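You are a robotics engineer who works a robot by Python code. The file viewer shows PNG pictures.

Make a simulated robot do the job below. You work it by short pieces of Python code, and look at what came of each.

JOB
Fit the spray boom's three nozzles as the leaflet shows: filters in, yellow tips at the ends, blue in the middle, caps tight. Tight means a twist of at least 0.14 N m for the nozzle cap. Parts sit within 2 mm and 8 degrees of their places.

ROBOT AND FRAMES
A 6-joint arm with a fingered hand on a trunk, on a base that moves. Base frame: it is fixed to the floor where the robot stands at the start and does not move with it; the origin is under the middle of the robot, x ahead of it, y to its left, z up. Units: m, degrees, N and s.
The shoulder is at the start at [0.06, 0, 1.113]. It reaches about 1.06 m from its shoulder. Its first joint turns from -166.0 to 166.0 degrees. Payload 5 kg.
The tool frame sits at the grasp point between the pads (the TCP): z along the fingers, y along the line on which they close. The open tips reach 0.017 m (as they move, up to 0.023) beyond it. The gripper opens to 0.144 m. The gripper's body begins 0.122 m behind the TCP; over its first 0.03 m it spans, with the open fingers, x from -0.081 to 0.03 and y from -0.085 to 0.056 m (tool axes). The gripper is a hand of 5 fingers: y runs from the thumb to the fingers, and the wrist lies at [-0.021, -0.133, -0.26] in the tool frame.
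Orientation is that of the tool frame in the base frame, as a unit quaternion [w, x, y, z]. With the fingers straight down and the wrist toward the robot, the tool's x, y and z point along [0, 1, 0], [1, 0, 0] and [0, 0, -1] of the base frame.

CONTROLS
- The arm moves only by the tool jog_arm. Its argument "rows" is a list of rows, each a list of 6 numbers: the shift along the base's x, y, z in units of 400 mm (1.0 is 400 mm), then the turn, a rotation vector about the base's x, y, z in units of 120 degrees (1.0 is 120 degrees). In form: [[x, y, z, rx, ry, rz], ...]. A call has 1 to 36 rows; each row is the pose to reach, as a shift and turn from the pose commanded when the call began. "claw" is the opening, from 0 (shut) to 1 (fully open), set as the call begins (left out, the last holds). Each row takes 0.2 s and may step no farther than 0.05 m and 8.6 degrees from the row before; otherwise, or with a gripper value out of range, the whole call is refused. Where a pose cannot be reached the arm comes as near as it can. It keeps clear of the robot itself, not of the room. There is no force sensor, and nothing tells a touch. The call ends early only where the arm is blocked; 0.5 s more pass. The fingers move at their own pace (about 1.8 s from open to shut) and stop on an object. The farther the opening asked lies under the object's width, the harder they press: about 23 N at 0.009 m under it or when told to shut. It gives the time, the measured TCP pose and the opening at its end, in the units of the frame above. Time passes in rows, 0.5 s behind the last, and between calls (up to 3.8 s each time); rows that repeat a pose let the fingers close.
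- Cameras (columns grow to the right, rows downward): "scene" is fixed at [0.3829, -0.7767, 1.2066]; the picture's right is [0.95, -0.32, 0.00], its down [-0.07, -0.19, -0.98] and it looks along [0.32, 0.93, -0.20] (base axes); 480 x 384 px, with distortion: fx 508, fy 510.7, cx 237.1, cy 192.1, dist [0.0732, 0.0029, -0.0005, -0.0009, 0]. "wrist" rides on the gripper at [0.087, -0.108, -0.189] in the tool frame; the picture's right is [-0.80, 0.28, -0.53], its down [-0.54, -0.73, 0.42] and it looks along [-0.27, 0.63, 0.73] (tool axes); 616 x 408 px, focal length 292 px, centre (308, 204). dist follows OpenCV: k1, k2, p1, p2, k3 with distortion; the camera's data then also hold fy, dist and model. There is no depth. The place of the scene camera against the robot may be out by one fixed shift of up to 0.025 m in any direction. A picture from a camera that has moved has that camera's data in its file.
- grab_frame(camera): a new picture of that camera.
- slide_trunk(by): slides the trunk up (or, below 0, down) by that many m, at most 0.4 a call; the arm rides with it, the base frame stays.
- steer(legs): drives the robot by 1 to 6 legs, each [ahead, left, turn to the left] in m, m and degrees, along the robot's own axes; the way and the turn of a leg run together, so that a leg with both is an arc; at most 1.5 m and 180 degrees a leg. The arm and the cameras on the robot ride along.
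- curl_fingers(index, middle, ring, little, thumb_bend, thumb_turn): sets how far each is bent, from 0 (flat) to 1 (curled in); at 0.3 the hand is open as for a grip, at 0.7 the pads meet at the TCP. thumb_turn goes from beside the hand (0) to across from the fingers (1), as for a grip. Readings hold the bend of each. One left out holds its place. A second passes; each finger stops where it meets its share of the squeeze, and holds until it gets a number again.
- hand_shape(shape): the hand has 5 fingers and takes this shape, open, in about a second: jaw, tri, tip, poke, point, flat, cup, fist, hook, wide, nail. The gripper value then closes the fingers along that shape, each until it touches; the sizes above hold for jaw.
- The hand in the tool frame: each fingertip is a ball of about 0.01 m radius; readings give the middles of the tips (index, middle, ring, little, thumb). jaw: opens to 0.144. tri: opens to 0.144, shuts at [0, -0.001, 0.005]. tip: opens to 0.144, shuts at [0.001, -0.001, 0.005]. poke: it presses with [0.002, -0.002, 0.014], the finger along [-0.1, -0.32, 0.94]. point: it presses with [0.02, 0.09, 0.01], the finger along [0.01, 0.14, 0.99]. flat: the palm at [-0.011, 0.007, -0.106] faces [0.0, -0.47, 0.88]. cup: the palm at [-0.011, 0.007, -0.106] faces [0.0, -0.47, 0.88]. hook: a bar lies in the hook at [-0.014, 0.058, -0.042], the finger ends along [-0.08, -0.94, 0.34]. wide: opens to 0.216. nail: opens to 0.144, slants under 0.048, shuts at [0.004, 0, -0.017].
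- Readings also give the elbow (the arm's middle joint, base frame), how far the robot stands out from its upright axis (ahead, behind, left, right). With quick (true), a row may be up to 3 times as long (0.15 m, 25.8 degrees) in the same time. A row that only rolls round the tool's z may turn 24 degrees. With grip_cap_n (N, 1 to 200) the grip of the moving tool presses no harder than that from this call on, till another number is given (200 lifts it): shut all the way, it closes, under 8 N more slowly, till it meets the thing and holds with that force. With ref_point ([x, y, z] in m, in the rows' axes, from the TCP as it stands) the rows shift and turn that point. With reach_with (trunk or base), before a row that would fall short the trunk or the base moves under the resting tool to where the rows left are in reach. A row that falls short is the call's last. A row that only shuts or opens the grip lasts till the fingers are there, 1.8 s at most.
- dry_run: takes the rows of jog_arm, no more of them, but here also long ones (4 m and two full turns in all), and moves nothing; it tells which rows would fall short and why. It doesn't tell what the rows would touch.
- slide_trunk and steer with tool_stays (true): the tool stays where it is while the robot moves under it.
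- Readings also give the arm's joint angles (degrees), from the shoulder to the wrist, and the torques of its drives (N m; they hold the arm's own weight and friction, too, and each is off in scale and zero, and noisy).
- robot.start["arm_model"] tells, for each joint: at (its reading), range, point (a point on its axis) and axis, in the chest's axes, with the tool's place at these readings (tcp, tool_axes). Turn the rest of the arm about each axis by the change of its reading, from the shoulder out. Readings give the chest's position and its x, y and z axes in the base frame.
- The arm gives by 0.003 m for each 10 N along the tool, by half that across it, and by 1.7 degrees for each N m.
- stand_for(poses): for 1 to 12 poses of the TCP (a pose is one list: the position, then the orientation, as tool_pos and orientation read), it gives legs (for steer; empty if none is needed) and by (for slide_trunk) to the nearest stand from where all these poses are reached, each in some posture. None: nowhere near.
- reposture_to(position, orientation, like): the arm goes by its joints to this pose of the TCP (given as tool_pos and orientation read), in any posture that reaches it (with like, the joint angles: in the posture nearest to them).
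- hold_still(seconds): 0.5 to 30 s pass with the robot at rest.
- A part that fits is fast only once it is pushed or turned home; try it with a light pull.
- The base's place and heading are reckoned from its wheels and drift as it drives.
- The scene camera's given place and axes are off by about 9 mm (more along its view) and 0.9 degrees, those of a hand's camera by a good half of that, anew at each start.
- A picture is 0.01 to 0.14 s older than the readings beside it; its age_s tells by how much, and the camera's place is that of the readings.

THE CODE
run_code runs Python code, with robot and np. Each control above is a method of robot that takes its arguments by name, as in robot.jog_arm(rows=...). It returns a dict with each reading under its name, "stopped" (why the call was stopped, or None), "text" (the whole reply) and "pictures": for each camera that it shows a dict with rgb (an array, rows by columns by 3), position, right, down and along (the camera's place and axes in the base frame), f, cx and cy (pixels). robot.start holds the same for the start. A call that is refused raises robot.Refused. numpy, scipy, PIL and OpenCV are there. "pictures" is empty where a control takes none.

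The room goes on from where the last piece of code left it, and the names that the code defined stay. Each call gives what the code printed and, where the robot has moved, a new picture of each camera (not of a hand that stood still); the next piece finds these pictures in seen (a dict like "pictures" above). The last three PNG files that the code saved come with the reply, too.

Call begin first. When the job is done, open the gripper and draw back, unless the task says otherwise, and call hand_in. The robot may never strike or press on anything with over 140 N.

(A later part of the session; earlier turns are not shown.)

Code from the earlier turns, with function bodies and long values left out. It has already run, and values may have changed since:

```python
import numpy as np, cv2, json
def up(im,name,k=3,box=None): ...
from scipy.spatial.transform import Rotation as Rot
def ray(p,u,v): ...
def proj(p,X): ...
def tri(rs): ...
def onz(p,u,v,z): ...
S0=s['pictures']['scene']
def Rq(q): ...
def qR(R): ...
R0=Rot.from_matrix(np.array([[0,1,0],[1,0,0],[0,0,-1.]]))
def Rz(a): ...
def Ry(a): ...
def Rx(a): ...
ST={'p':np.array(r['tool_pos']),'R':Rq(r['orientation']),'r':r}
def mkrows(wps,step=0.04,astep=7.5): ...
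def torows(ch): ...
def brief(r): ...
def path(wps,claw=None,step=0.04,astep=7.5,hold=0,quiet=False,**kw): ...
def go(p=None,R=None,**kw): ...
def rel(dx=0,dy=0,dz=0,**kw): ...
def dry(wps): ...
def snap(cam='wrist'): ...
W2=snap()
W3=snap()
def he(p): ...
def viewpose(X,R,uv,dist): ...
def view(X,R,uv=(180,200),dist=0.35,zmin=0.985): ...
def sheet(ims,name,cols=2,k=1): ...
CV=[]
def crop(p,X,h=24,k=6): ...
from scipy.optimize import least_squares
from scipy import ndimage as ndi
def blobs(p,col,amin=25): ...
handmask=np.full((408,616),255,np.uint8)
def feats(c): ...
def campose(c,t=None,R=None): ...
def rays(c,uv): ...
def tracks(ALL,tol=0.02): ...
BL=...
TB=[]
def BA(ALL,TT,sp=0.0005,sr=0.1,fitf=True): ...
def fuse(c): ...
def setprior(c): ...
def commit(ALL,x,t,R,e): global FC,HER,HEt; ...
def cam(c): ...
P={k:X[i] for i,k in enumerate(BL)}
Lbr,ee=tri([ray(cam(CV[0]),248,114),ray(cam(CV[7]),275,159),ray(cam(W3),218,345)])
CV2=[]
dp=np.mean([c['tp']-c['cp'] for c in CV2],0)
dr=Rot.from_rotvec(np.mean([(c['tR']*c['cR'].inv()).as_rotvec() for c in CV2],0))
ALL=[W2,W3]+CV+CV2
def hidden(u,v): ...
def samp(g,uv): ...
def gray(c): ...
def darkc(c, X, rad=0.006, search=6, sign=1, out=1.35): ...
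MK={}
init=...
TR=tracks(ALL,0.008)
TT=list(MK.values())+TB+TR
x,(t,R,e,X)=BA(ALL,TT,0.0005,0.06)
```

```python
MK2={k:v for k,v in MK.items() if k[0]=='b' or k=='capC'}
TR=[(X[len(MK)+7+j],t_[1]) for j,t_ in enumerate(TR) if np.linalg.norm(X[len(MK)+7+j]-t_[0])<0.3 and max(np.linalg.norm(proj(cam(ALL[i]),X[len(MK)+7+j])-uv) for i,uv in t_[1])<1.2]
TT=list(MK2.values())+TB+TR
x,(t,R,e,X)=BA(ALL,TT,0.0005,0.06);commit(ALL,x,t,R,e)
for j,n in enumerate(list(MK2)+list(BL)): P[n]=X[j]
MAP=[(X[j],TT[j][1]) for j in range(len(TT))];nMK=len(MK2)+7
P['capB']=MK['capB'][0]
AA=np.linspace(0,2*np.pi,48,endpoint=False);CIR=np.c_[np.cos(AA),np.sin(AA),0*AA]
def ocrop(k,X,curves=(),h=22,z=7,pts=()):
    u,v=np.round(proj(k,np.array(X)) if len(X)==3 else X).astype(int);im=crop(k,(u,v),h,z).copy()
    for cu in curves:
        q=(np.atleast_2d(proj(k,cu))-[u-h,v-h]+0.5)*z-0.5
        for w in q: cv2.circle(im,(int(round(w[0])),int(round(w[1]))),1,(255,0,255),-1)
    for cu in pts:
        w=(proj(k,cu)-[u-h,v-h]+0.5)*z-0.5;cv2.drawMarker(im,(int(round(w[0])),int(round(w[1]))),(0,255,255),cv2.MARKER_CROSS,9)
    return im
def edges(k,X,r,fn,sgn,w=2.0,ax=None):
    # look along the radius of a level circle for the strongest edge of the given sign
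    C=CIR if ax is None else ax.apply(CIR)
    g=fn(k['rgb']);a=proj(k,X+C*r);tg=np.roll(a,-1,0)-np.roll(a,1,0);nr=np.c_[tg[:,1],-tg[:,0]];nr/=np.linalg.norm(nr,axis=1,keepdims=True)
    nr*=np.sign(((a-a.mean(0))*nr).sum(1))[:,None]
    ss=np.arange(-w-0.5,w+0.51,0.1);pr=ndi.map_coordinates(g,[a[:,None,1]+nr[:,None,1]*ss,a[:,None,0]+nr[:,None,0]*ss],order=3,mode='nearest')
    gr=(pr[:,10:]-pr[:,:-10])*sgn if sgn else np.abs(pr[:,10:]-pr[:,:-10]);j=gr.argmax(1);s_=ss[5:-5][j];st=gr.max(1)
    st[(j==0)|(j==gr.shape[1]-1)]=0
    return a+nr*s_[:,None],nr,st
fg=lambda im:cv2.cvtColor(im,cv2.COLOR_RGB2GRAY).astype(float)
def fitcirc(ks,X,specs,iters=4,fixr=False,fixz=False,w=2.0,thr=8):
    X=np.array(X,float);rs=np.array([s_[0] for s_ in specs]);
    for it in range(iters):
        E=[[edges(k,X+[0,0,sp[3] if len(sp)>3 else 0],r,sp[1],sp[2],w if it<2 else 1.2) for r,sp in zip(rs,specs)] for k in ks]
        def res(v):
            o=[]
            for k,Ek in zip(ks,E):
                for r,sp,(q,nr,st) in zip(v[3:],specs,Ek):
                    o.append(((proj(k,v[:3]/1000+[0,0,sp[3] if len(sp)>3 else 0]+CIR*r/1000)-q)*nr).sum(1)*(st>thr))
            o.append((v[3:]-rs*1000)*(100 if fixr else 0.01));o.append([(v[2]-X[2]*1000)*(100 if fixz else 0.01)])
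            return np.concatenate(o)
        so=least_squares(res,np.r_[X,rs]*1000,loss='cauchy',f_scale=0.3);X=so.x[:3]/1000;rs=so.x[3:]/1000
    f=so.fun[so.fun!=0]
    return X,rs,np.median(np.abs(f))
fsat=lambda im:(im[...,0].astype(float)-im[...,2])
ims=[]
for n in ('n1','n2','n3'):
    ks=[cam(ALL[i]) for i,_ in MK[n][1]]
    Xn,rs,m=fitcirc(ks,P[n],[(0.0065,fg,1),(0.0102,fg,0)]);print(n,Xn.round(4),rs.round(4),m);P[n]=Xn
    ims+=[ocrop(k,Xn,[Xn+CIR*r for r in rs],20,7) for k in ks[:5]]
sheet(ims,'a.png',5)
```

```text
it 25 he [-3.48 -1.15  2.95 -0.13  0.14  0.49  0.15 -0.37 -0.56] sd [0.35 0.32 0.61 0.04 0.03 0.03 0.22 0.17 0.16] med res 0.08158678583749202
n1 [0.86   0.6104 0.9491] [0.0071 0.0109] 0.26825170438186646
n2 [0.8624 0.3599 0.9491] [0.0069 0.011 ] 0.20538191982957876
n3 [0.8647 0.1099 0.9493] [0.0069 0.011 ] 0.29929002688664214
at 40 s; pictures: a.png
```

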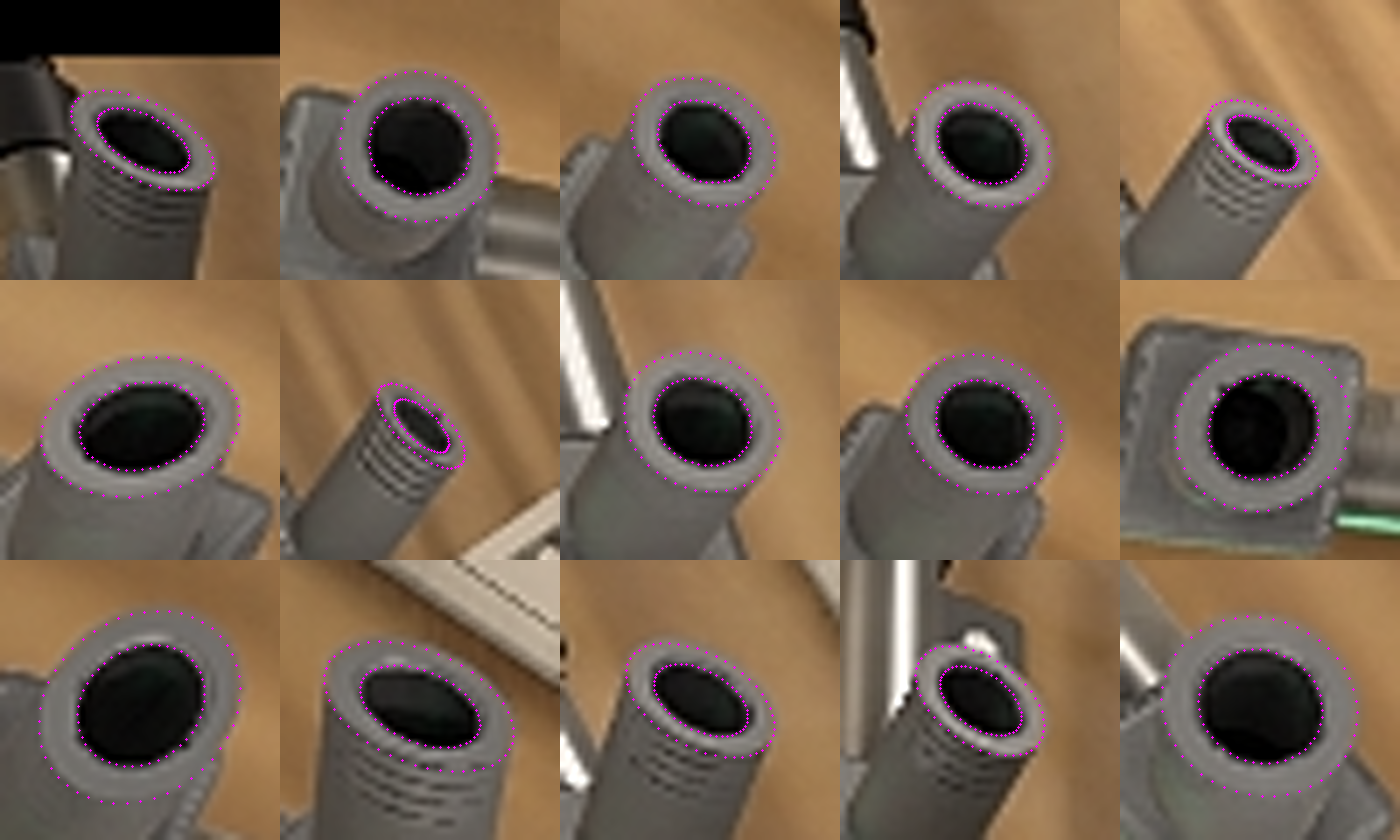

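```python
fgr=lambda im:(im[...,1].astype(float)-im[...,0])
ims=[]
for n in ('f1','f2','f3'):
    ks=[cam(CV[i]) for i in BL[n]]
    if n=='f3':ks.append(cam(CV[7]))
    Xn,rs,m=fitcirc(ks,P[n]+[0,0,0.002],[(0.004,fg,1),(0.008,fgr,-1)]);print(n,Xn.round(4),rs.round(4),m);P[n+'t']=Xn
    if n=='f1':ims+=[ocrop(k,Xn-[0,0,.008],[Xn+CIR*r for r in rs]+[Xn-[0,0,0.006]+CIR*rs[1],Xn-[0,0,0.024]+CIR*0.0055],20,7) for k in ks[:5]]
fb=lambda im:(im[...,2].astype(float)-im[...,0])
ks=[cam(c) for c in CV]
Xn,rs,m=fitcirc(ks,P['blue']-[0,0,0.004],[(0.009,fb,-1)]);print(Xn,rs,m)
ims+=[ocrop(k,Xn+[0,0,.004],[Xn+CIR*rs[0],Xn+[0,0,0.011]+CIR*0.0055],14,10) for k in ks[:3]+ks[4:6]]
ks=[cam(ALL[i]) for i,_ in MK['capC'][1]]
Xn,rs,m=fitcirc(ks,P['capC'],[(0.0065,fg,1)]);print(Xn,rs,m);P['capC']=Xn
ims+=[ocrop(k,Xn-[0,0,.008],[Xn+CIR*rs[0],Xn+CIR*0.015,Xn-[0,0,0.02]+CIR*0.016],28,5) for k in ks]
sheet(ims,'a.png',5)
for nm,ob in {'bc_left_back':[(0,(46,117)),(1,(122,90)),(2,(185,93)),(3,(115,170)),(7,(37,222))],'bc_left_front':[(1,(59,93)),(2,(135,77)),(3,(55,204)),(4,(44,245))]}.items():
    print(nm,*tri([ray(cam(CV[i]),*uv) for i,uv in ob]))
```

```text
f1 [ 0.7868 -0.0664  0.8912] [0.0047 0.0091] 0.19216620970145395
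f2 [ 0.7885 -0.1162  0.8914] [0.0047 0.009 ] 0.19560134264925066
f3 [ 0.7905 -0.1661  0.8918] [0.0047 0.0089] 0.19906881983577188
[ 0.78464847 -0.00634367  0.86959145] [0.00895948] 0.10180473233760014
[0.78062972 0.53063736 0.87280543] [0.00654733] 0.09998369008461606
bc_left_back [0.80799907 0.15932693 0.86699937] [np.float64(0.0005363333693193114), np.float64(0.0006663678496982547), np.float64(0.00024734891019549367), np.float64(0.0005211273787185626), np.float64(0.0006700974434587962)]
bc_left_front [0.75037152 0.1592224  0.86412235] [np.float64(0.000644703420102291), np.float64(0.0007412557604874263), np.float64(0.0017424625878054768), np.float64(0.002240138987881778)]
at 40 s; pictures: a.png
```

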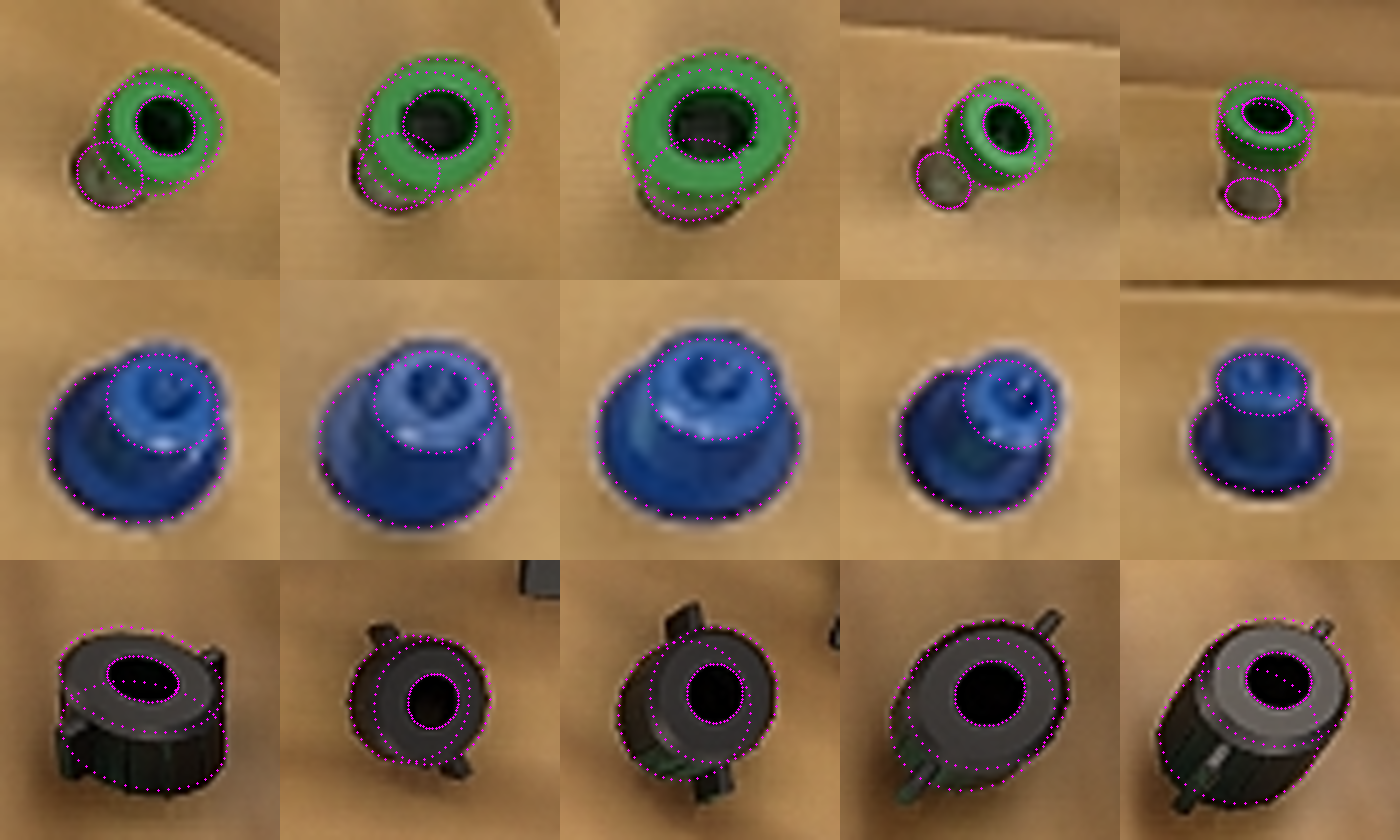

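```python
go([0.76,0.3,1.06],R0,quiet=True)
go([0.72,-0.08,1.0],R0)
HS={};ims=[];ims2=[]
for sh in ('tri','tip','nail'):
    r=robot.hand_shape(shape=sh);ST['r']=r
    for cl in (0.35,0.2,0.12,0.0):
        r=go(claw=cl,quiet=True)
        print(sh,cl,r['grip_width'],r['bend'],r['fingertips'])
        if cl in(0.2,0.0):
            w=snap();sc=snap('scene');HS[sh,cl]=(w,sc,r)
            ims.append(w['rgb'][120:380,200:460]);ims2.append(crop(sc,np.array([0.72,-0.08,1.03]),65,2))
    go(claw=0.5,quiet=True)
sheet(ims,'a.png',3,2);sheet(ims2,'b.png',3,2)
```

```text
t 44.7 pos [0.7206, -0.0788, 1.0028] err mm [0.6 1.2 2.8] rot err [0.32 0.   0.16] w 0.1442 stop None
tri 0.35 0.0504 [0.56, 0.57, 0.95, 0.96, 0.56, 1.0] [[0.0118, 0.0347, 0.0045], [-0.0117, 0.0336, 0.005], [-0.035, -0.0099, -0.0792], [-0.0519, -0.0131, -0.0878], [-0.0002, -0.0349, 0.004]]
tri 0.2 0.0271 [0.63, 0.63, 0.95, 0.96, 0.63, 1.0] [[0.0131, 0.0231, 0.0047], [-0.0123, 0.0242, 0.0048], [-0.035, -0.0099, -0.0792], [-0.0519, -0.0131, -0.0878], [-0.0006, -0.0244, 0.0042]]
tri 0.12 0.0187 [0.65, 0.65, 0.95, 0.96, 0.65, 1.0] [[0.0133, 0.0187, 0.0056], [-0.0128, 0.019, 0.0049], [-0.035, -0.0109, -0.0776], [-0.0521, -0.0113, -0.0885], [0.0001, -0.0201, 0.0037]]
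tri 0.0 0.0001 [0.7, 0.71, 0.95, 0.96, 0.7, 1.0] [[0.0135, 0.0048, 0.0062], [-0.0123, 0.0059, 0.0062], [-0.0348, -0.0099, -0.0779], [-0.0521, -0.0113, -0.0885], [0.0013, -0.0105, 0.0038]]
tip 0.35 0.0486 [0.57, 0.93, 0.95, 0.96, 0.56, 1.0] [[0.0011, 0.0329, 0.0054], [-0.0116, -0.0047, -0.0678], [-0.0354, -0.0104, -0.0789], [-0.0528, -0.0121, -0.0874], [0.0007, -0.0363, 0.0043]]
tip 0.2 0.0258 [0.61, 0.93, 0.95, 0.96, 0.63, 1.0] [[0.0001, 0.0241, 0.0059], [-0.0128, -0.0059, -0.0672], [-0.0354, -0.0104, -0.0789], [-0.0528, -0.0121, -0.0874], [0.0, -0.0251, 0.0044]]
tip 0.12 0.0168 [0.64, 0.93, 0.95, 0.96, 0.66, 1.0] [[0.0007, 0.0186, 0.0061], [-0.0118, -0.0042, -0.067], [-0.0354, -0.0104, -0.0789], [-0.0528, -0.0121, -0.0874], [-0.0001, -0.0199, 0.0056]]
tip 0.0 0.0 [0.69, 0.94, 0.96, 0.97, 0.7, 1.0] [[0.0022, 0.0077, 0.0062], [-0.012, -0.0042, -0.069], [-0.0363, -0.0101, -0.0817], [-0.0511, -0.0105, -0.0906], [0.0004, -0.0078, 0.0035]]
nail 0.35 0.0465 [0.69, 0.94, 0.96, 0.97, 0.48, 1.0] [[0.002, 0.0317, -0.0147], [-0.0132, -0.0059, -0.0699], [-0.0349, -0.0091, -0.0812], [-0.0511, -0.0112, -0.0904], [0.001, -0.0333, -0.012]]
nail 0.2 0.0272 [0.71, 0.93, 0.95, 0.96, 0.48, 1.0] [[0.0043, 0.024, -0.0158], [-0.0132, -0.0067, -0.0665], [-0.0347, -0.0091, -0.0789], [-0.052, -0.0115, -0.0883], [0.0033, -0.0249, -0.0174]]
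nail 0.12 0.018 [0.73, 0.93, 0.95, 0.96, 0.51, 1.0] [[0.0033, 0.0186, -0.0162], [-0.0119, -0.0063, -0.0683], [-0.0347, -0.0091, -0.0789], [-0.0509, -0.0122, -0.0872], [0.004, -0.019, -0.0176]]
nail 0.0 0.0 [0.75, 0.93, 0.95, 0.96, 0.57, 1.0] [[0.0048, 0.0068, -0.0161], [-0.0127, -0.0052, -0.0678], [-0.0347, -0.0091, -0.0789], [-0.0509, -0.0122, -0.0872], [0.0026, -0.0102, -0.0181]]
at 70 s; pictures: scene, wrist, a.png, b.png
```

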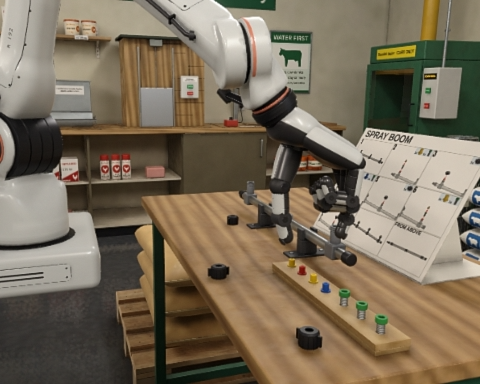

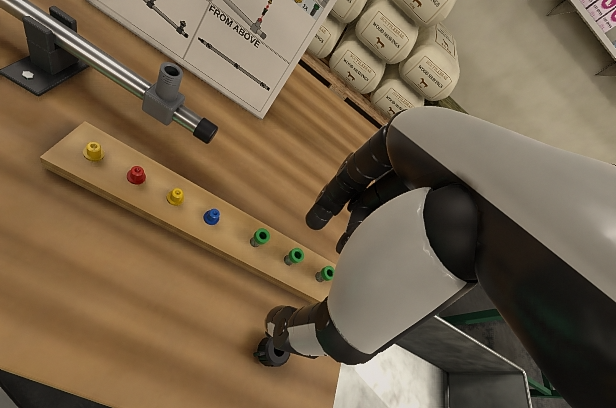

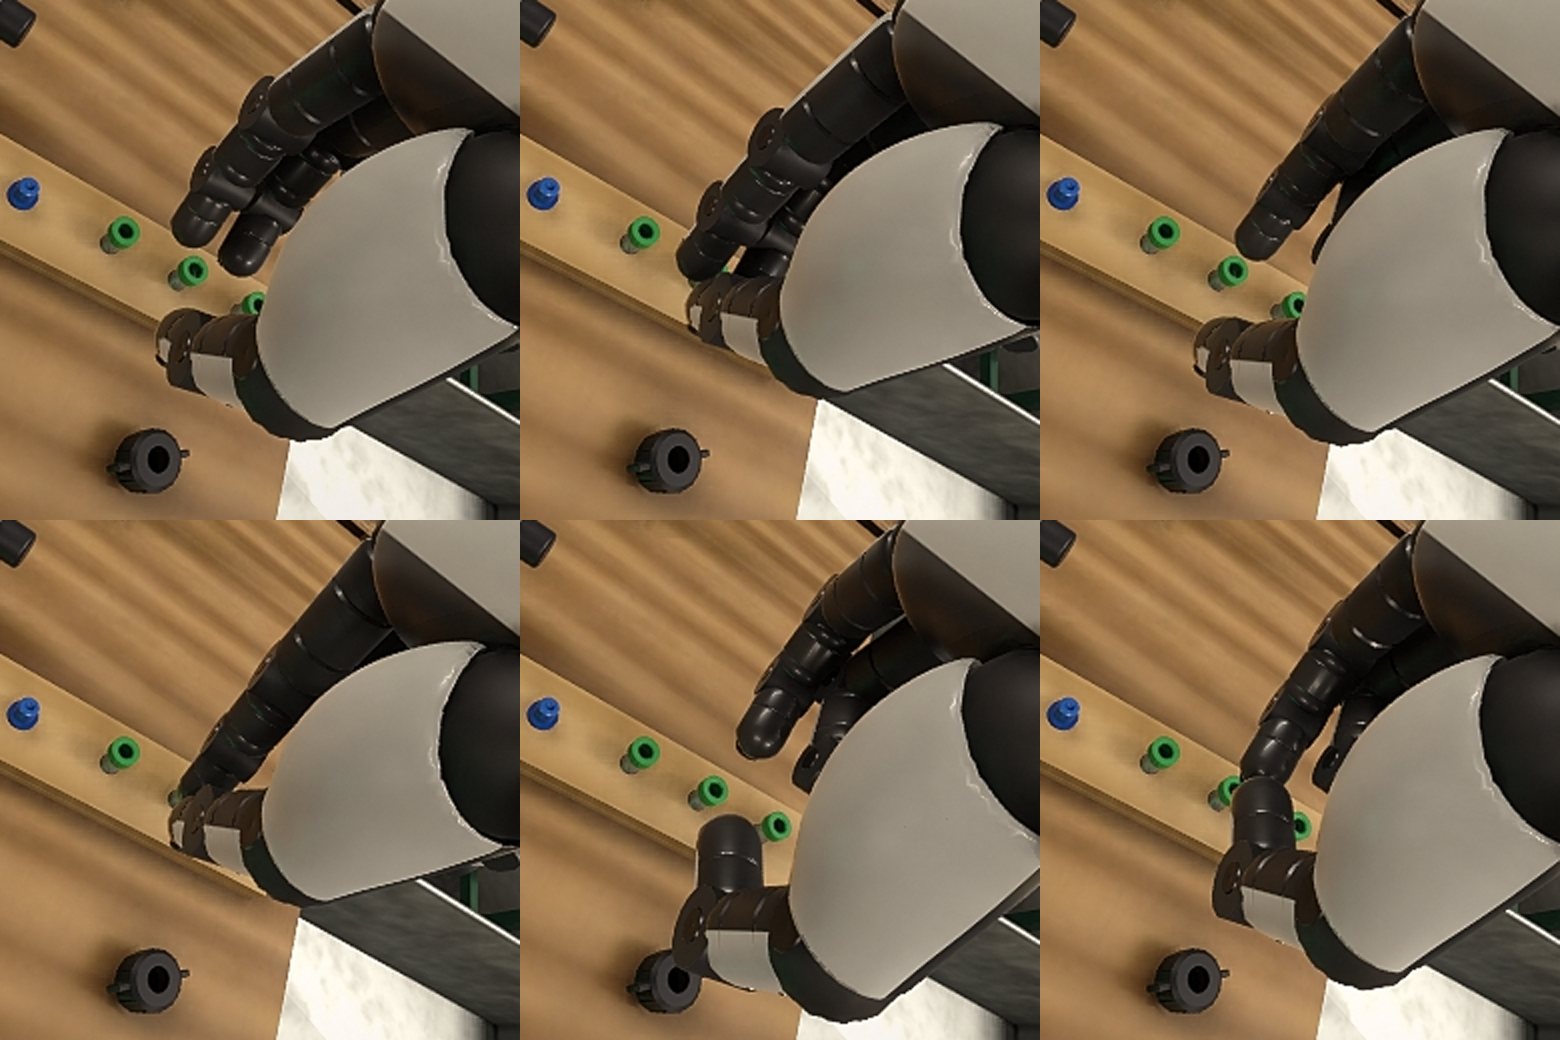

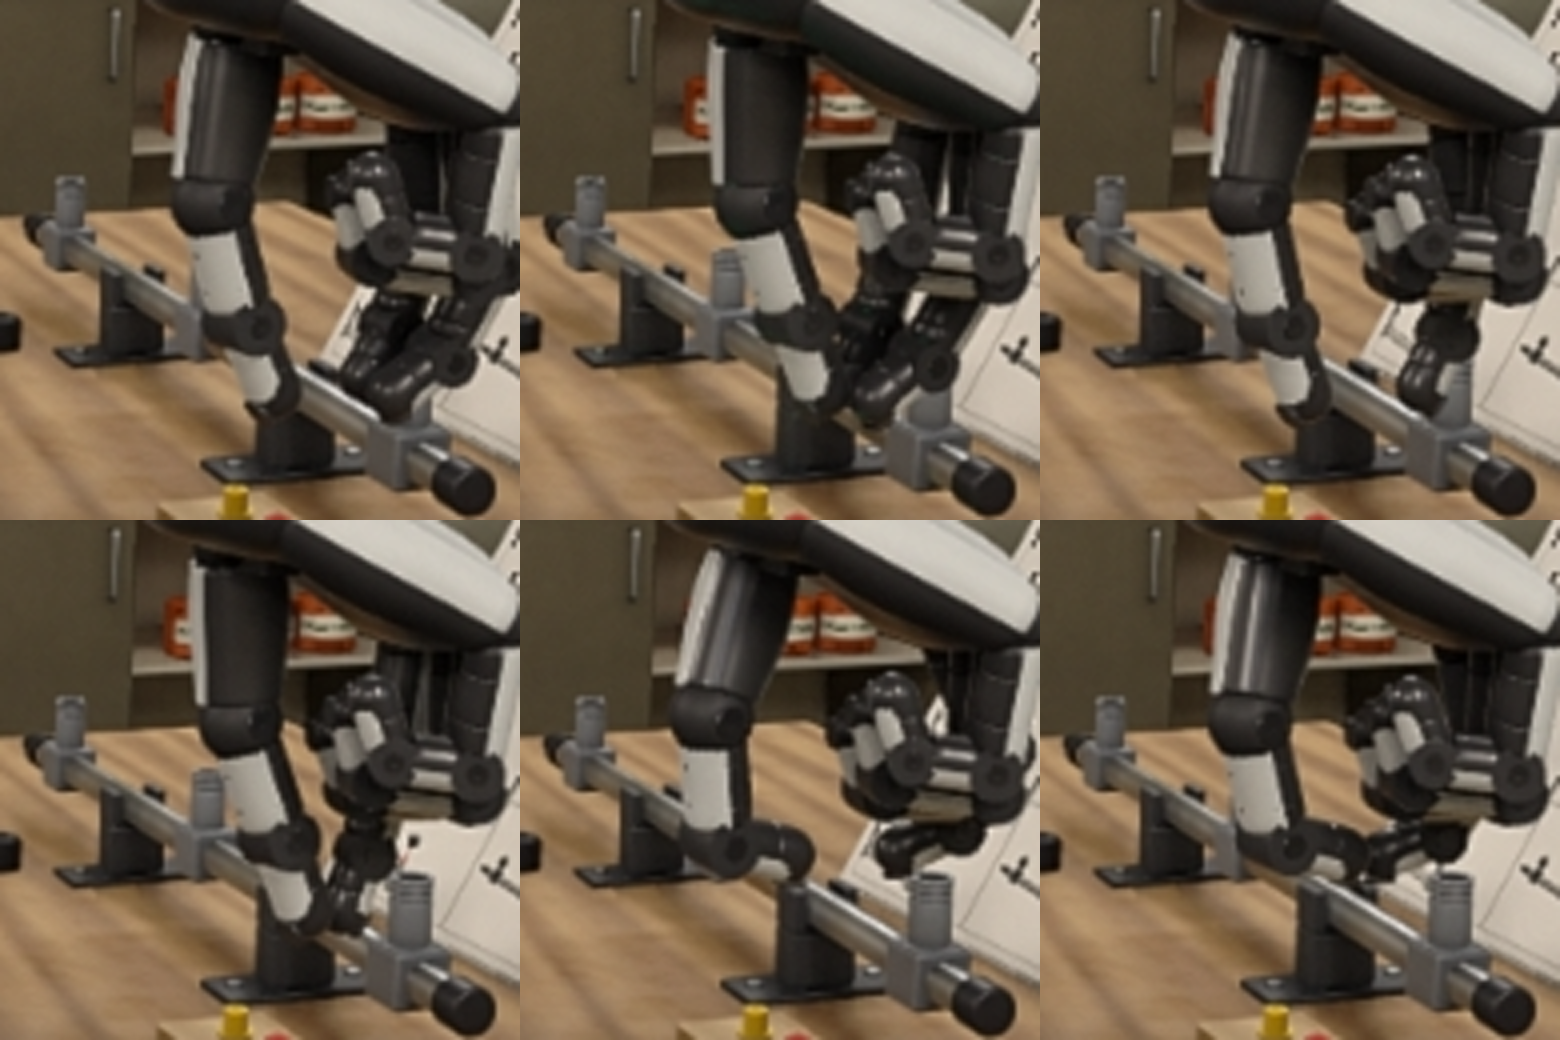

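```python
r=robot.hand_shape(shape='tri');ST['r']=r
r=go(claw=0.25)
w=snap();SCS=[snap('scene') for i in range(3)]
# capA from a second view
o=darkc(w,P['capA'],0.0062,8,1,1.5);print(o)
Xn,ee=tri([ray(cam(w),*o[0]),ray(cam(CV[5]),*darkc(CV[5],P['capA'],0.0062,6,1,1.5)[0])]);print(Xn,ee);P['capA']=Xn
S1=dict(S0);S1['rgb']=np.mean([S0['rgb']],0).astype(np.uint8)
for k in 'yrbg':print(k,[np.round(b,1).tolist() for b in blobs(S0,k,20) if b[1]>250 and 270<b[0]<400])
up(S0['rgb'],'a.png',6,(200,170,400,360))
```

```text
t 73.2 pos [0.7206, -0.0784, 1.003] err mm [0.6 1.6 3. ] rot err [0.32 0.   0.08] w 0.0385 stop None
None
Traceback (most recent call last):
  File "code24", line 7, in <module>
    Xn,ee=tri([ray(cam(w),*o[0]),ray(cam(CV[5]),*darkc(CV[5],P['capA'],0.0062,6,1,1.5)[0])]);print(Xn,ee);P['capA']=Xn
                           ~^^^
TypeError: 'NoneType' object is not subscriptable
at 73 s; pictures: scene, wrist
```

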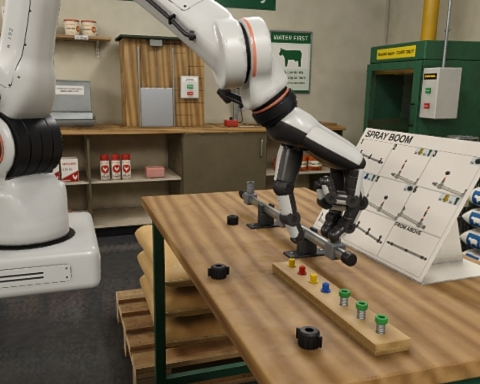

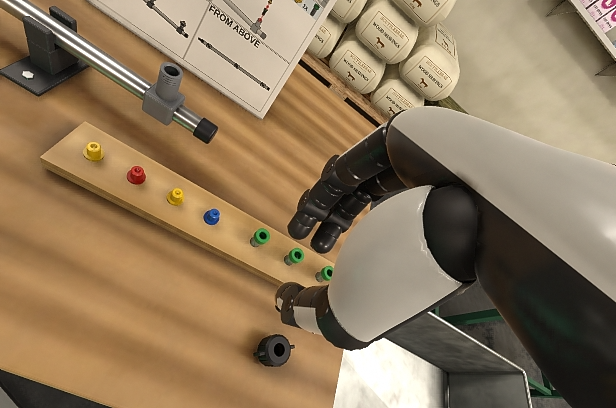

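```python
def hidden(u,v): return not(8<u<608 and 8<v<400)
# map of features with descriptors
MX=[];MD=[]
for Xj,ob in MAP[nMK:]:
    for i,uv in ob:
        j=np.argmin(np.linalg.norm(ALL[i]['kp']-uv,axis=1));MX.append(Xj);MD.append(ALL[i]['de'][j])
MX=np.array(MX);MD=np.array(MD)
def locate(c,extra=(),verbose=True):
    if 'cmdp' not in c:setprior(c)
    c.pop('fp',None);c.pop('fR',None)
    feats(c);k=cam(c);fr=(MX-k['position'])@k['along']>0.05;uv=proj(k,MX[fr]);Xs=MX[fr];Ds=MD[fr];ob=[]
    for q,d in zip(c['kp'],c['de']):
        nb=np.nonzero(np.linalg.norm(uv-q,axis=1)<4)[0]
        if len(nb):
            dd=np.linalg.norm(Ds[nb]-d,axis=1)
            if dd.min()<0.42: ob.append((Xs[nb[dd.argmin()]],q,0.4))
    for n in ('b1','b2','b3','b4'):
        if (P[n]-k['position'])@k['along']>0.05:
            u,v=proj(k,P[n])
            if hidden(u,v) or handmask[int(v),int(u)]==0: continue
            o=darkc(c,P[n],0.0046,3,-1,1.6)
            if o and o[1]>0.65: ob.append((P[n],o[0],0.2))
    ob+=list(extra)
    if not ob: return
    Xo=np.array([o[0] for o in ob]);U=np.array([o[1] for o in ob]);sg=np.array([o[2] for o in ob])[:,None]
    def res(v):
        c['fp']=c['cp']+v[:3]/1000;c['fR']=Rot.from_rotvec(np.radians(v[3:]))*c['cR']
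        r_=((np.atleast_2d(proj(cam(c),Xo))-U)/sg).ravel();r_=np.sign(r_)*np.sqrt(4*np.log1p(r_*r_/4))
        return np.r_[r_,v[:3]/0.6,v[3:]/0.07]
    so=least_squares(res,np.zeros(6),diff_step=None,x_scale=[1,1,1,.1,.1,.1]);res(so.x);sd=np.sqrt(np.diag(np.linalg.inv(so.jac.T@so.jac)))
    if verbose:print('locate n',len(ob),'corr',so.x.round(2),'sd',sd[:3].round(2),'med',(np.median(np.abs(so.fun[:-6]))*0.4).round(2),'true-cmd mm',((c['fp']-c['cmdp'])*1000).round(1))
locate(w)
for sh in HS: locate(HS[sh][0])
Xn,ee=tri([ray(cam(w),*darkc(w,P['capA'],0.0062,8,1,1.5)[0]),ray(cam(CV[5]),*darkc(CV[5],P['capA'],0.0062,6,1,1.5)[0])]);print(Xn,ee);P['capA']=Xn
for k in 'yrbg':print(k,[np.round(b,1).tolist() for b in blobs(S0,k,20) if b[1]>250 and 270<b[0]<400])
up(S0['rgb'],'a.png',6,(200,170,400,360))
```

```text
locate n 157 corr [ 0.11 -0.41  0.18 -0.14  0.03 -0.05] sd [0.17 0.12 0.23] med 0.14 true-cmd mm [0.9 0.9 2.3]
locate n 166 corr [ 0.08 -0.29  0.22 -0.15  0.03 -0.06] sd [0.17 0.12 0.22] med 0.16 true-cmd mm [0.9 1.  2.4]
locate n 161 corr [ 0.18 -0.4   0.19 -0.13  0.05 -0.05] sd [0.17 0.12 0.22] med 0.15 true-cmd mm [1.  0.9 2.3]
locate n 165 corr [ 0.18 -0.32  0.16 -0.14  0.04 -0.06] sd [0.17 0.11 0.22] med 0.16 true-cmd mm [1.  1.  2.3]
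locate n 165 corr [ 0.08 -0.39  0.17 -0.13  0.03 -0.05] sd [0.17 0.12 0.22] med 0.14 true-cmd mm [0.9 0.9 2.3]
locate n 165 corr [ 0.05 -0.34  0.14 -0.13  0.02 -0.06] sd [0.17 0.12 0.22] med 0.16 true-cmd mm [0.8 1.  2.3]
locate n 162 corr [ 0.14 -0.32  0.12 -0.13  0.03 -0.06] sd [0.18 0.12 0.22] med 0.15 true-cmd mm [0.9 1.  2.3]
[ 0.68755443 -0.14103447  0.87213249] [np.float64(0.0001416575277422028), np.float64(0.00014165752774215624)]
y [[291.3, 262.9, 57.0], [313.0, 278.8, 68.0]]
r [[301.6, 270.0, 38.0]]
b [[325.1, 287.5, 49.0]]
g [[343.9, 293.3, 57.0], [361.3, 305.6, 65.0], [380.9, 319.5, 84.0]]
at 73 s; pictures: a.png
```

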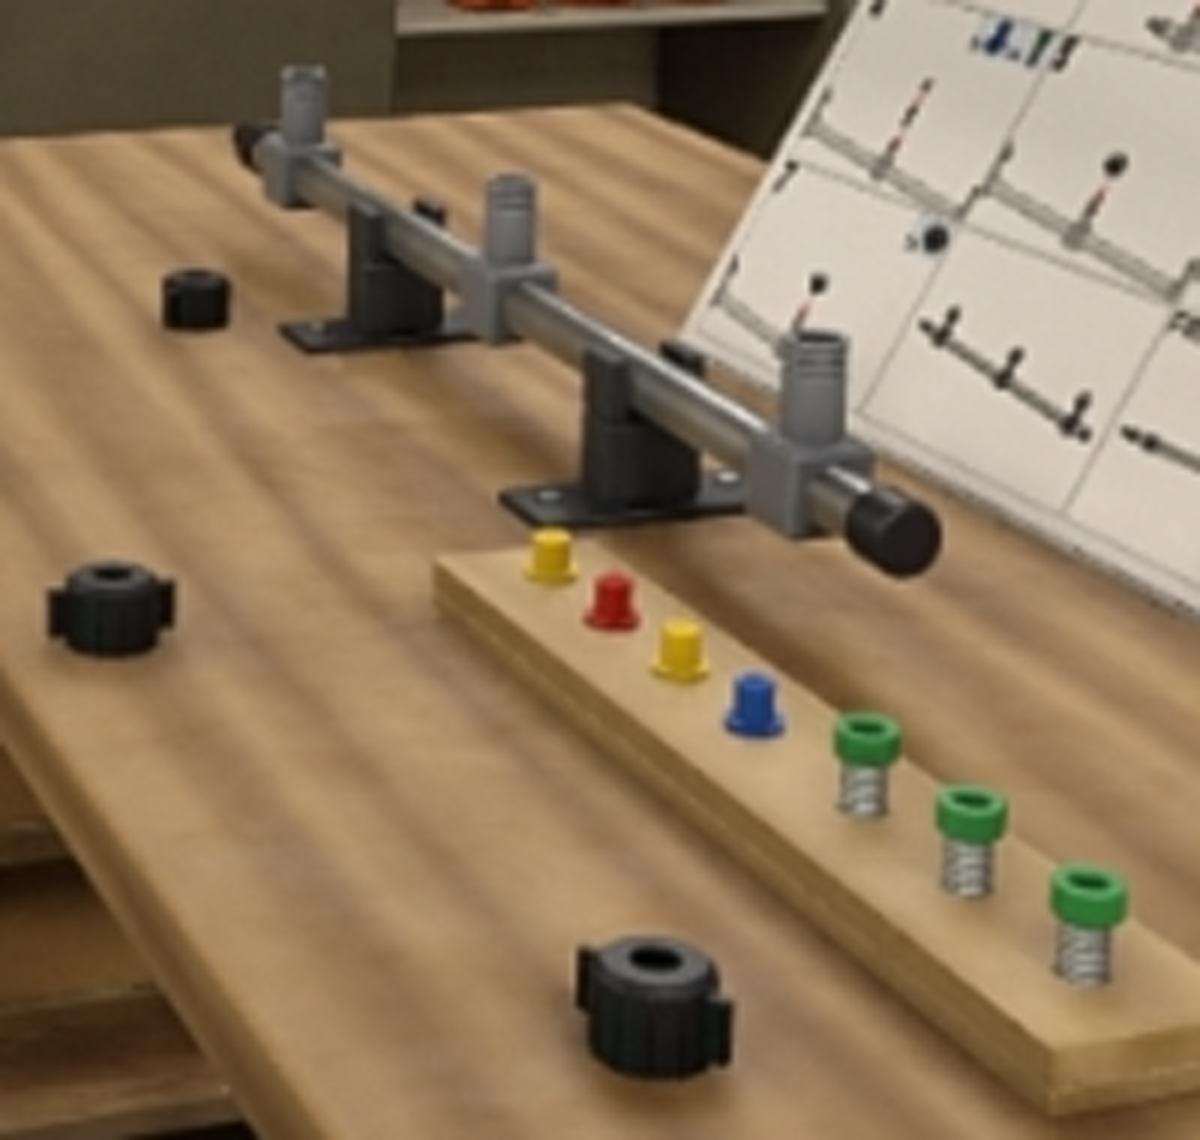

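```python
z6=lambda X,Y:(200+(X+.5)/6-.5,170+(Y+.5)/6-.5)
obs=[(P['n1'],z6(304,70)),(P['n2'],z6(511,180)),(P['n3'],z6(817,338)),(P['capA'],z6(654,958)),(P['capB'],z6(112,572)),(P['capC'],z6(197,275)),
(P['b1'],z6(318,329)),(P['b3'],z6(547,495)),(P['b4'],z6(728,478)),(P['f1t'],z6(867,724)),(P['f2t'],z6(971,799)),(P['f3t'],z6(1089,881)),
(P['blue']+[0,0,0.002],(325.1,287.5)),(P['red']+[0,0,0.002],(301.6,270)),(P['y1']+[0,0,0.002],(291.3,262.9)),(P['y2']+[0,0,0.002],(313,278.8)),(Lbr,(421.6,283.4))]
Rs0=Rot.from_matrix(np.c_[S0['right'],S0['down'],S0['along']])
def mkS(v):
    M=(Rot.from_rotvec(np.radians(v[3:6]))*Rs0).as_matrix();d={k:S0[k] for k in('f','fy','cx','cy','dist')}
    d.update(position=S0['position']+v[:3]/1000,right=M[:,0],down=M[:,1],along=M[:,2]);return d
so=least_squares(lambda v:np.r_[(proj(mkS(v),np.array([o[0] for o in obs]))-np.array([o[1] for o in obs])).ravel()/0.3,v[:3]/25,v[3:]/1],np.zeros(6),loss='soft_l1')
print(so.x.round(2),(so.fun[:-6]*0.3).round(1));SCN=mkS(so.x)
def ballcurves(k,C,r=0.0096):
    out=[]
    for c in C:
        d=c-k['position'];d/=np.linalg.norm(d);a=np.cross(d,[0,0,1]);a/=np.linalg.norm(a);b=np.cross(d,a)
        out.append(c+r*(np.cos(AA)[:,None]*a+np.sin(AA)[:,None]*b))
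    return out
def tipsW(c,idx=(0,1,4)): return c.get('fp',c['cp'])+c.get('fR',c['cR']).apply(c['tips'][list(idx)])
ims=[]
for key in (('tri',0.2),('tip',0.2),('nail',0.2)):
    w_,s_,_=HS[key];C=tipsW(w_,(0,1,4) if key[0]=='tri' else (0,4))
    ims.append(ocrop(cam(w_),C.mean(0),ballcurves(cam(w_),C),48,5));ims.append(ocrop(cam(s_),C.mean(0),ballcurves(cam(s_),C),30,8))
sheet(ims[::2]+ims[1::2],'a.png',3)
```

```text
[-11.14  13.48   6.38   0.05  -0.97   0.94] [ 0.1  0.7  0.4  0.2  0.1 -0.1  0.1  0.5 -0.8 -0.4 -0.2  0.2  0.1 -0.5
  0.4 -0.  -0.   0.   0.   0.6  0.   0.1  0.1 -0.2  0.1 -0.  -0.   0.3
 -0.  -0.2 -0.1 -0.6 -0.7 -0.4]
at 73 s; pictures: a.png
```

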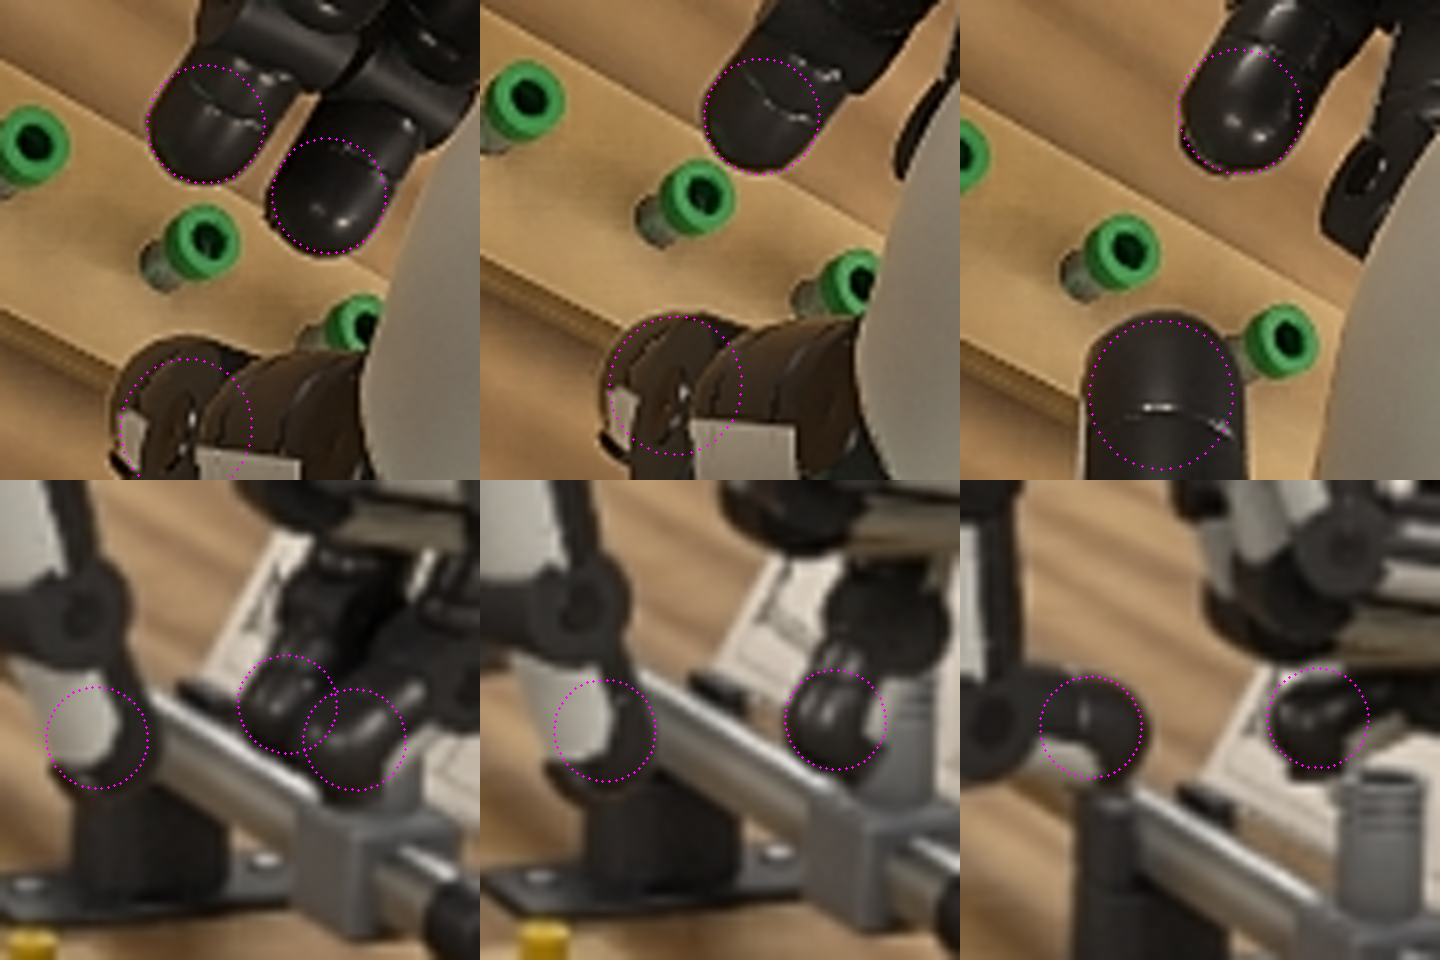

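```python
def landmarks(c,names):
    ex=[];k=cam(c)
    for n in names:
        X=P[n]
        if (X-k['position'])@k['along']<0.05 or hidden(*proj(k,X)):continue
        if n[0]=='f': sp=[(0.0047,fg,1),(0.009,fgr,-1)]
        elif n[0]=='n': sp=[(0.0069,fg,1),(0.011,fg,0)]
        elif n[0]=='c': sp=[(0.00655,fg,1)]
        Xn,rs,m=fitcirc([k],X,sp,fixr=True,fixz=True,w=3)
        if m<0.35: ex.append((X,proj(k,Xn),0.25))
    return ex
def look(names=(),verbose=True):
    c=snap();setprior(c);locate(c,landmarks(c,names),verbose)
    if 'fp' not in c: c['fp'],c['fR']=c['cp'],c['cR']
    return c
def intool(c,X): return c['fR'].inv().apply(np.array(X)-c['fp'])
def rerr(c,R): return np.degrees((c['fR']*R.inv()).as_rotvec())
def both(c,X,curves=(),name='a.png',hw=45,hs=28):
    sc=snap('scene');C=tipsW(c);c['sc']=sc
    a=ocrop(cam(c),X,ballcurves(cam(c),C)+list(curves),hw,int(700/hw/2));b=ocrop(cam(sc),X,ballcurves(cam(sc),C)+list(curves),hs,int(700/hs/2))
    a0=ocrop(cam(c),X,[],hw,int(700/hw/2));b0=ocrop(cam(sc),X,[],hs,int(700/hs/2))
    sheet([a,b,a0,b0],name,2)
GF=np.array([0.0003,0.0027,0.0045])   # collar middle in the tool frame
Xg=P['f1t']-[0,0,0.003]
tgt=Xg-R0.apply(GF);print(tgt)
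off=w['fp']-w['cmdp']
go(tgt+[0,0,0.06]-off,R0,claw=0.25,quiet=True)
go(tgt+[0,0,0.025]-off,R0,step=0.02,hold=1)
c=look(['f2t','n3','capA']);print('err',((c['fp']-tgt)*1000).round(1),rerr(c,R0).round(2))
both(c,Xg+[0,0,0.01],[P['f1t']+CIR*0.009])
```

```text
[ 0.78407301 -0.06665494  0.89269962]
t 75.1 pos [0.7819, -0.0662, 0.9149] err mm [-1.3  1.4 -0.5] rot err [0.16 0.   0.16] w 0.0371 stop None
numpy/_core/fromnumeric.py:3860: RuntimeWarning: Mean of empty slice.
  return _methods._mean(a, axis=axis, dtype=dtype,
numpy/_core/_methods.py:144: RuntimeWarning: invalid value encountered in scalar divide
  ret = ret.dtype.type(ret / rcount)
locate n 61 corr [ 0.92 -0.39  0.07  0.03 -0.   -0.05] sd [0.22 0.12 0.24] med 0.32 true-cmd mm [ 0.   0.2 -0.2]
err [-0.9 -0.7 22.4] [0.17 0.02 0.13]
at 75 s; pictures: scene, wrist, a.png
```

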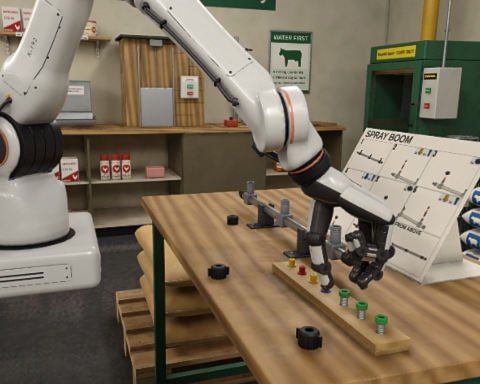

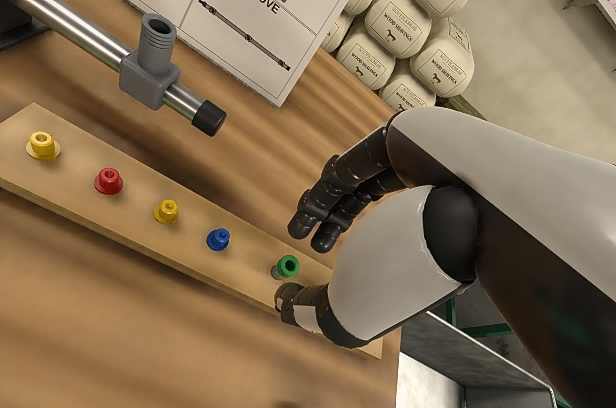

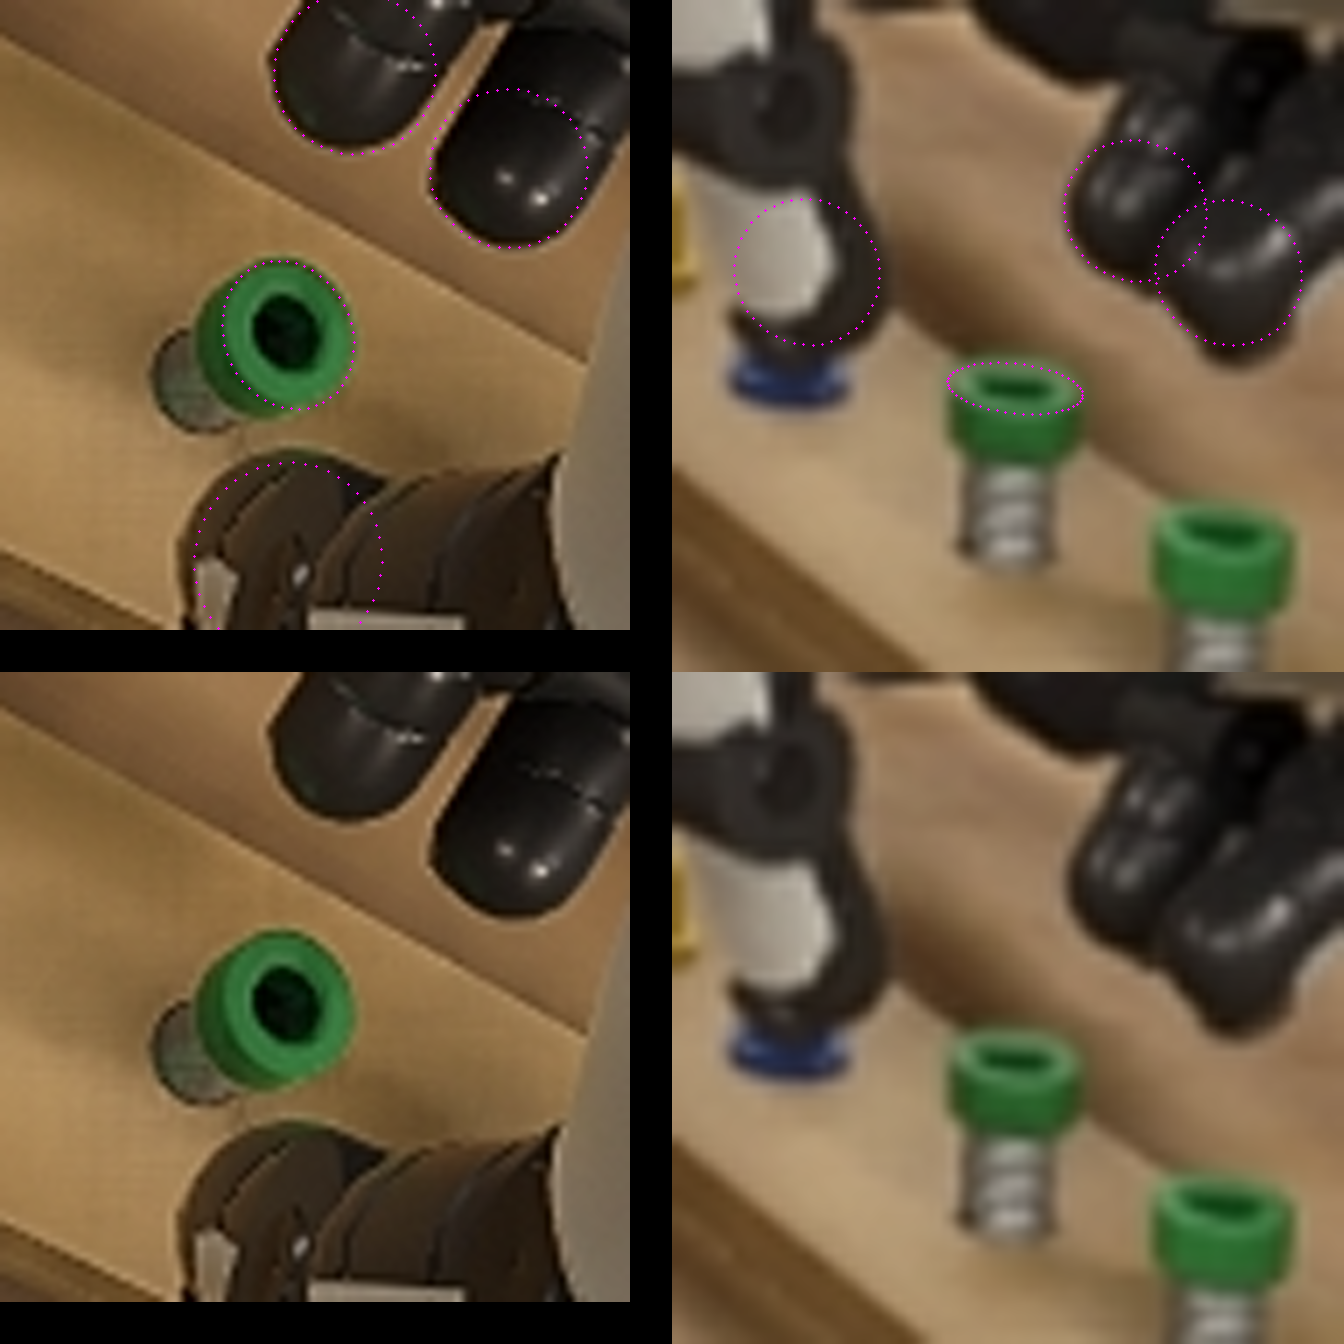

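```python
import warnings;warnings.filterwarnings('ignore')
fy_=lambda im:(im[...,1].astype(float)-im[...,2])/(im[...,1].astype(float)+25)*150
fr_=lambda im:(im[...,0].astype(float)-im[...,1])/(im[...,0].astype(float)+25)*150
TF={'y':fy_,'r':fr_,'b':fb}
for n in ('y1','red','y2','blue'):
    Xn,rs,m=fitcirc([cam(k) for k in CV],P[n]-[0,0,0.003],[(0.009,TF[n[0]],-1)]);print(n,Xn.round(4),rs,m);P['t'+n]=Xn
def spec(n):
    if n[0]=='f': return [(0.0047,fg,1),(0.009,fgr,-1)]
    if n[0]=='n': return [(0.0069,fg,1),(0.011,fg,0)]
    if n[0]=='c': return [(0.00655,fg,1)]
    if n[0]=='t': return [(0.009,TF[n[1]],-1)]
def landmarks(c,names):
    ex=[];k=cam(c)
    for n in names:
        X=P[n]
        if (X-k['position'])@k['along']<0.05 or hidden(*proj(k,X)):continue
        Xn,rs,m=fitcirc([k],X,spec(n),fixr=True,fixz=True,w=3)
        if m<0.35: ex.append((X,proj(k,Xn),0.25))
    return ex
LM=['ty1','tred','ty2','tblue','n3']
def servo(tgt,R,names,tol=0.0004,n=4,hold=1,**kw):
    for i in range(n+1):
        c=look(names,False);er=c['fp']-tgt;re=rerr(c,R)
        print('  err',(er*1000).round(1),re.round(2))
        if i==n or (np.abs(er).max()<tol and np.abs(re).max()<0.4): return c
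        go(ST['p']-er,Rot.from_rotvec(-np.radians(re)*(np.abs(re).max()>0.3))*ST['R'],hold=hold,quiet=True,**kw)
GF=np.array([0.0003,0.0027,0.0057]);Xg=np.r_[P['f1t'][:2],0.8885];tgt=Xg-R0.apply(GF)
c=look(LM+['f1t'])
go(ST['p']+tgt-c['fp'],step=0.01,hold=1)
c=servo(tgt,R0,LM)
both(c,Xg,[P['f1t']+CIR*0.009])
```

```text
y1 [0.7796 0.1288 0.8683] [0.00914792] 0.20230537948214264
red [0.7812 0.0837 0.8686] [0.00897704] 0.19505123170729863
y2 [0.7831 0.0388 0.8681] [0.00898265] 0.20408643432072687
blue [ 0.7846 -0.0063  0.8696] [0.0089586] 0.10138418385800732
locate n 65 corr [ 0.8  -0.5   0.25  0.02  0.01 -0.04] sd [0.11 0.08 0.19] med 0.31 true-cmd mm [-0.1  0.1 -0. ]
t 76.3 pos [0.785, -0.0669, 0.8934] err mm [ 0.8 -0.2 -0.8] rot err [0.16 0.   0.08] w 0.0371 stop None
  err [ 0.8 -0.  -0.6] [ 0.16 -0.07  0.13]
  err [ 0.7 -0.1 -0.7] [ 0.16 -0.08  0.12]
  err [-1.1  0.   0.5] [ 0.15 -0.04  0.11]
  err [-0.1  0.2  0.6] [ 0.16 -0.05  0.12]
  err [ 0.9 -0.3 -0.9] [ 0.23 -0.04  0.13]
at 78 s; pictures: scene, wrist, a.png
```

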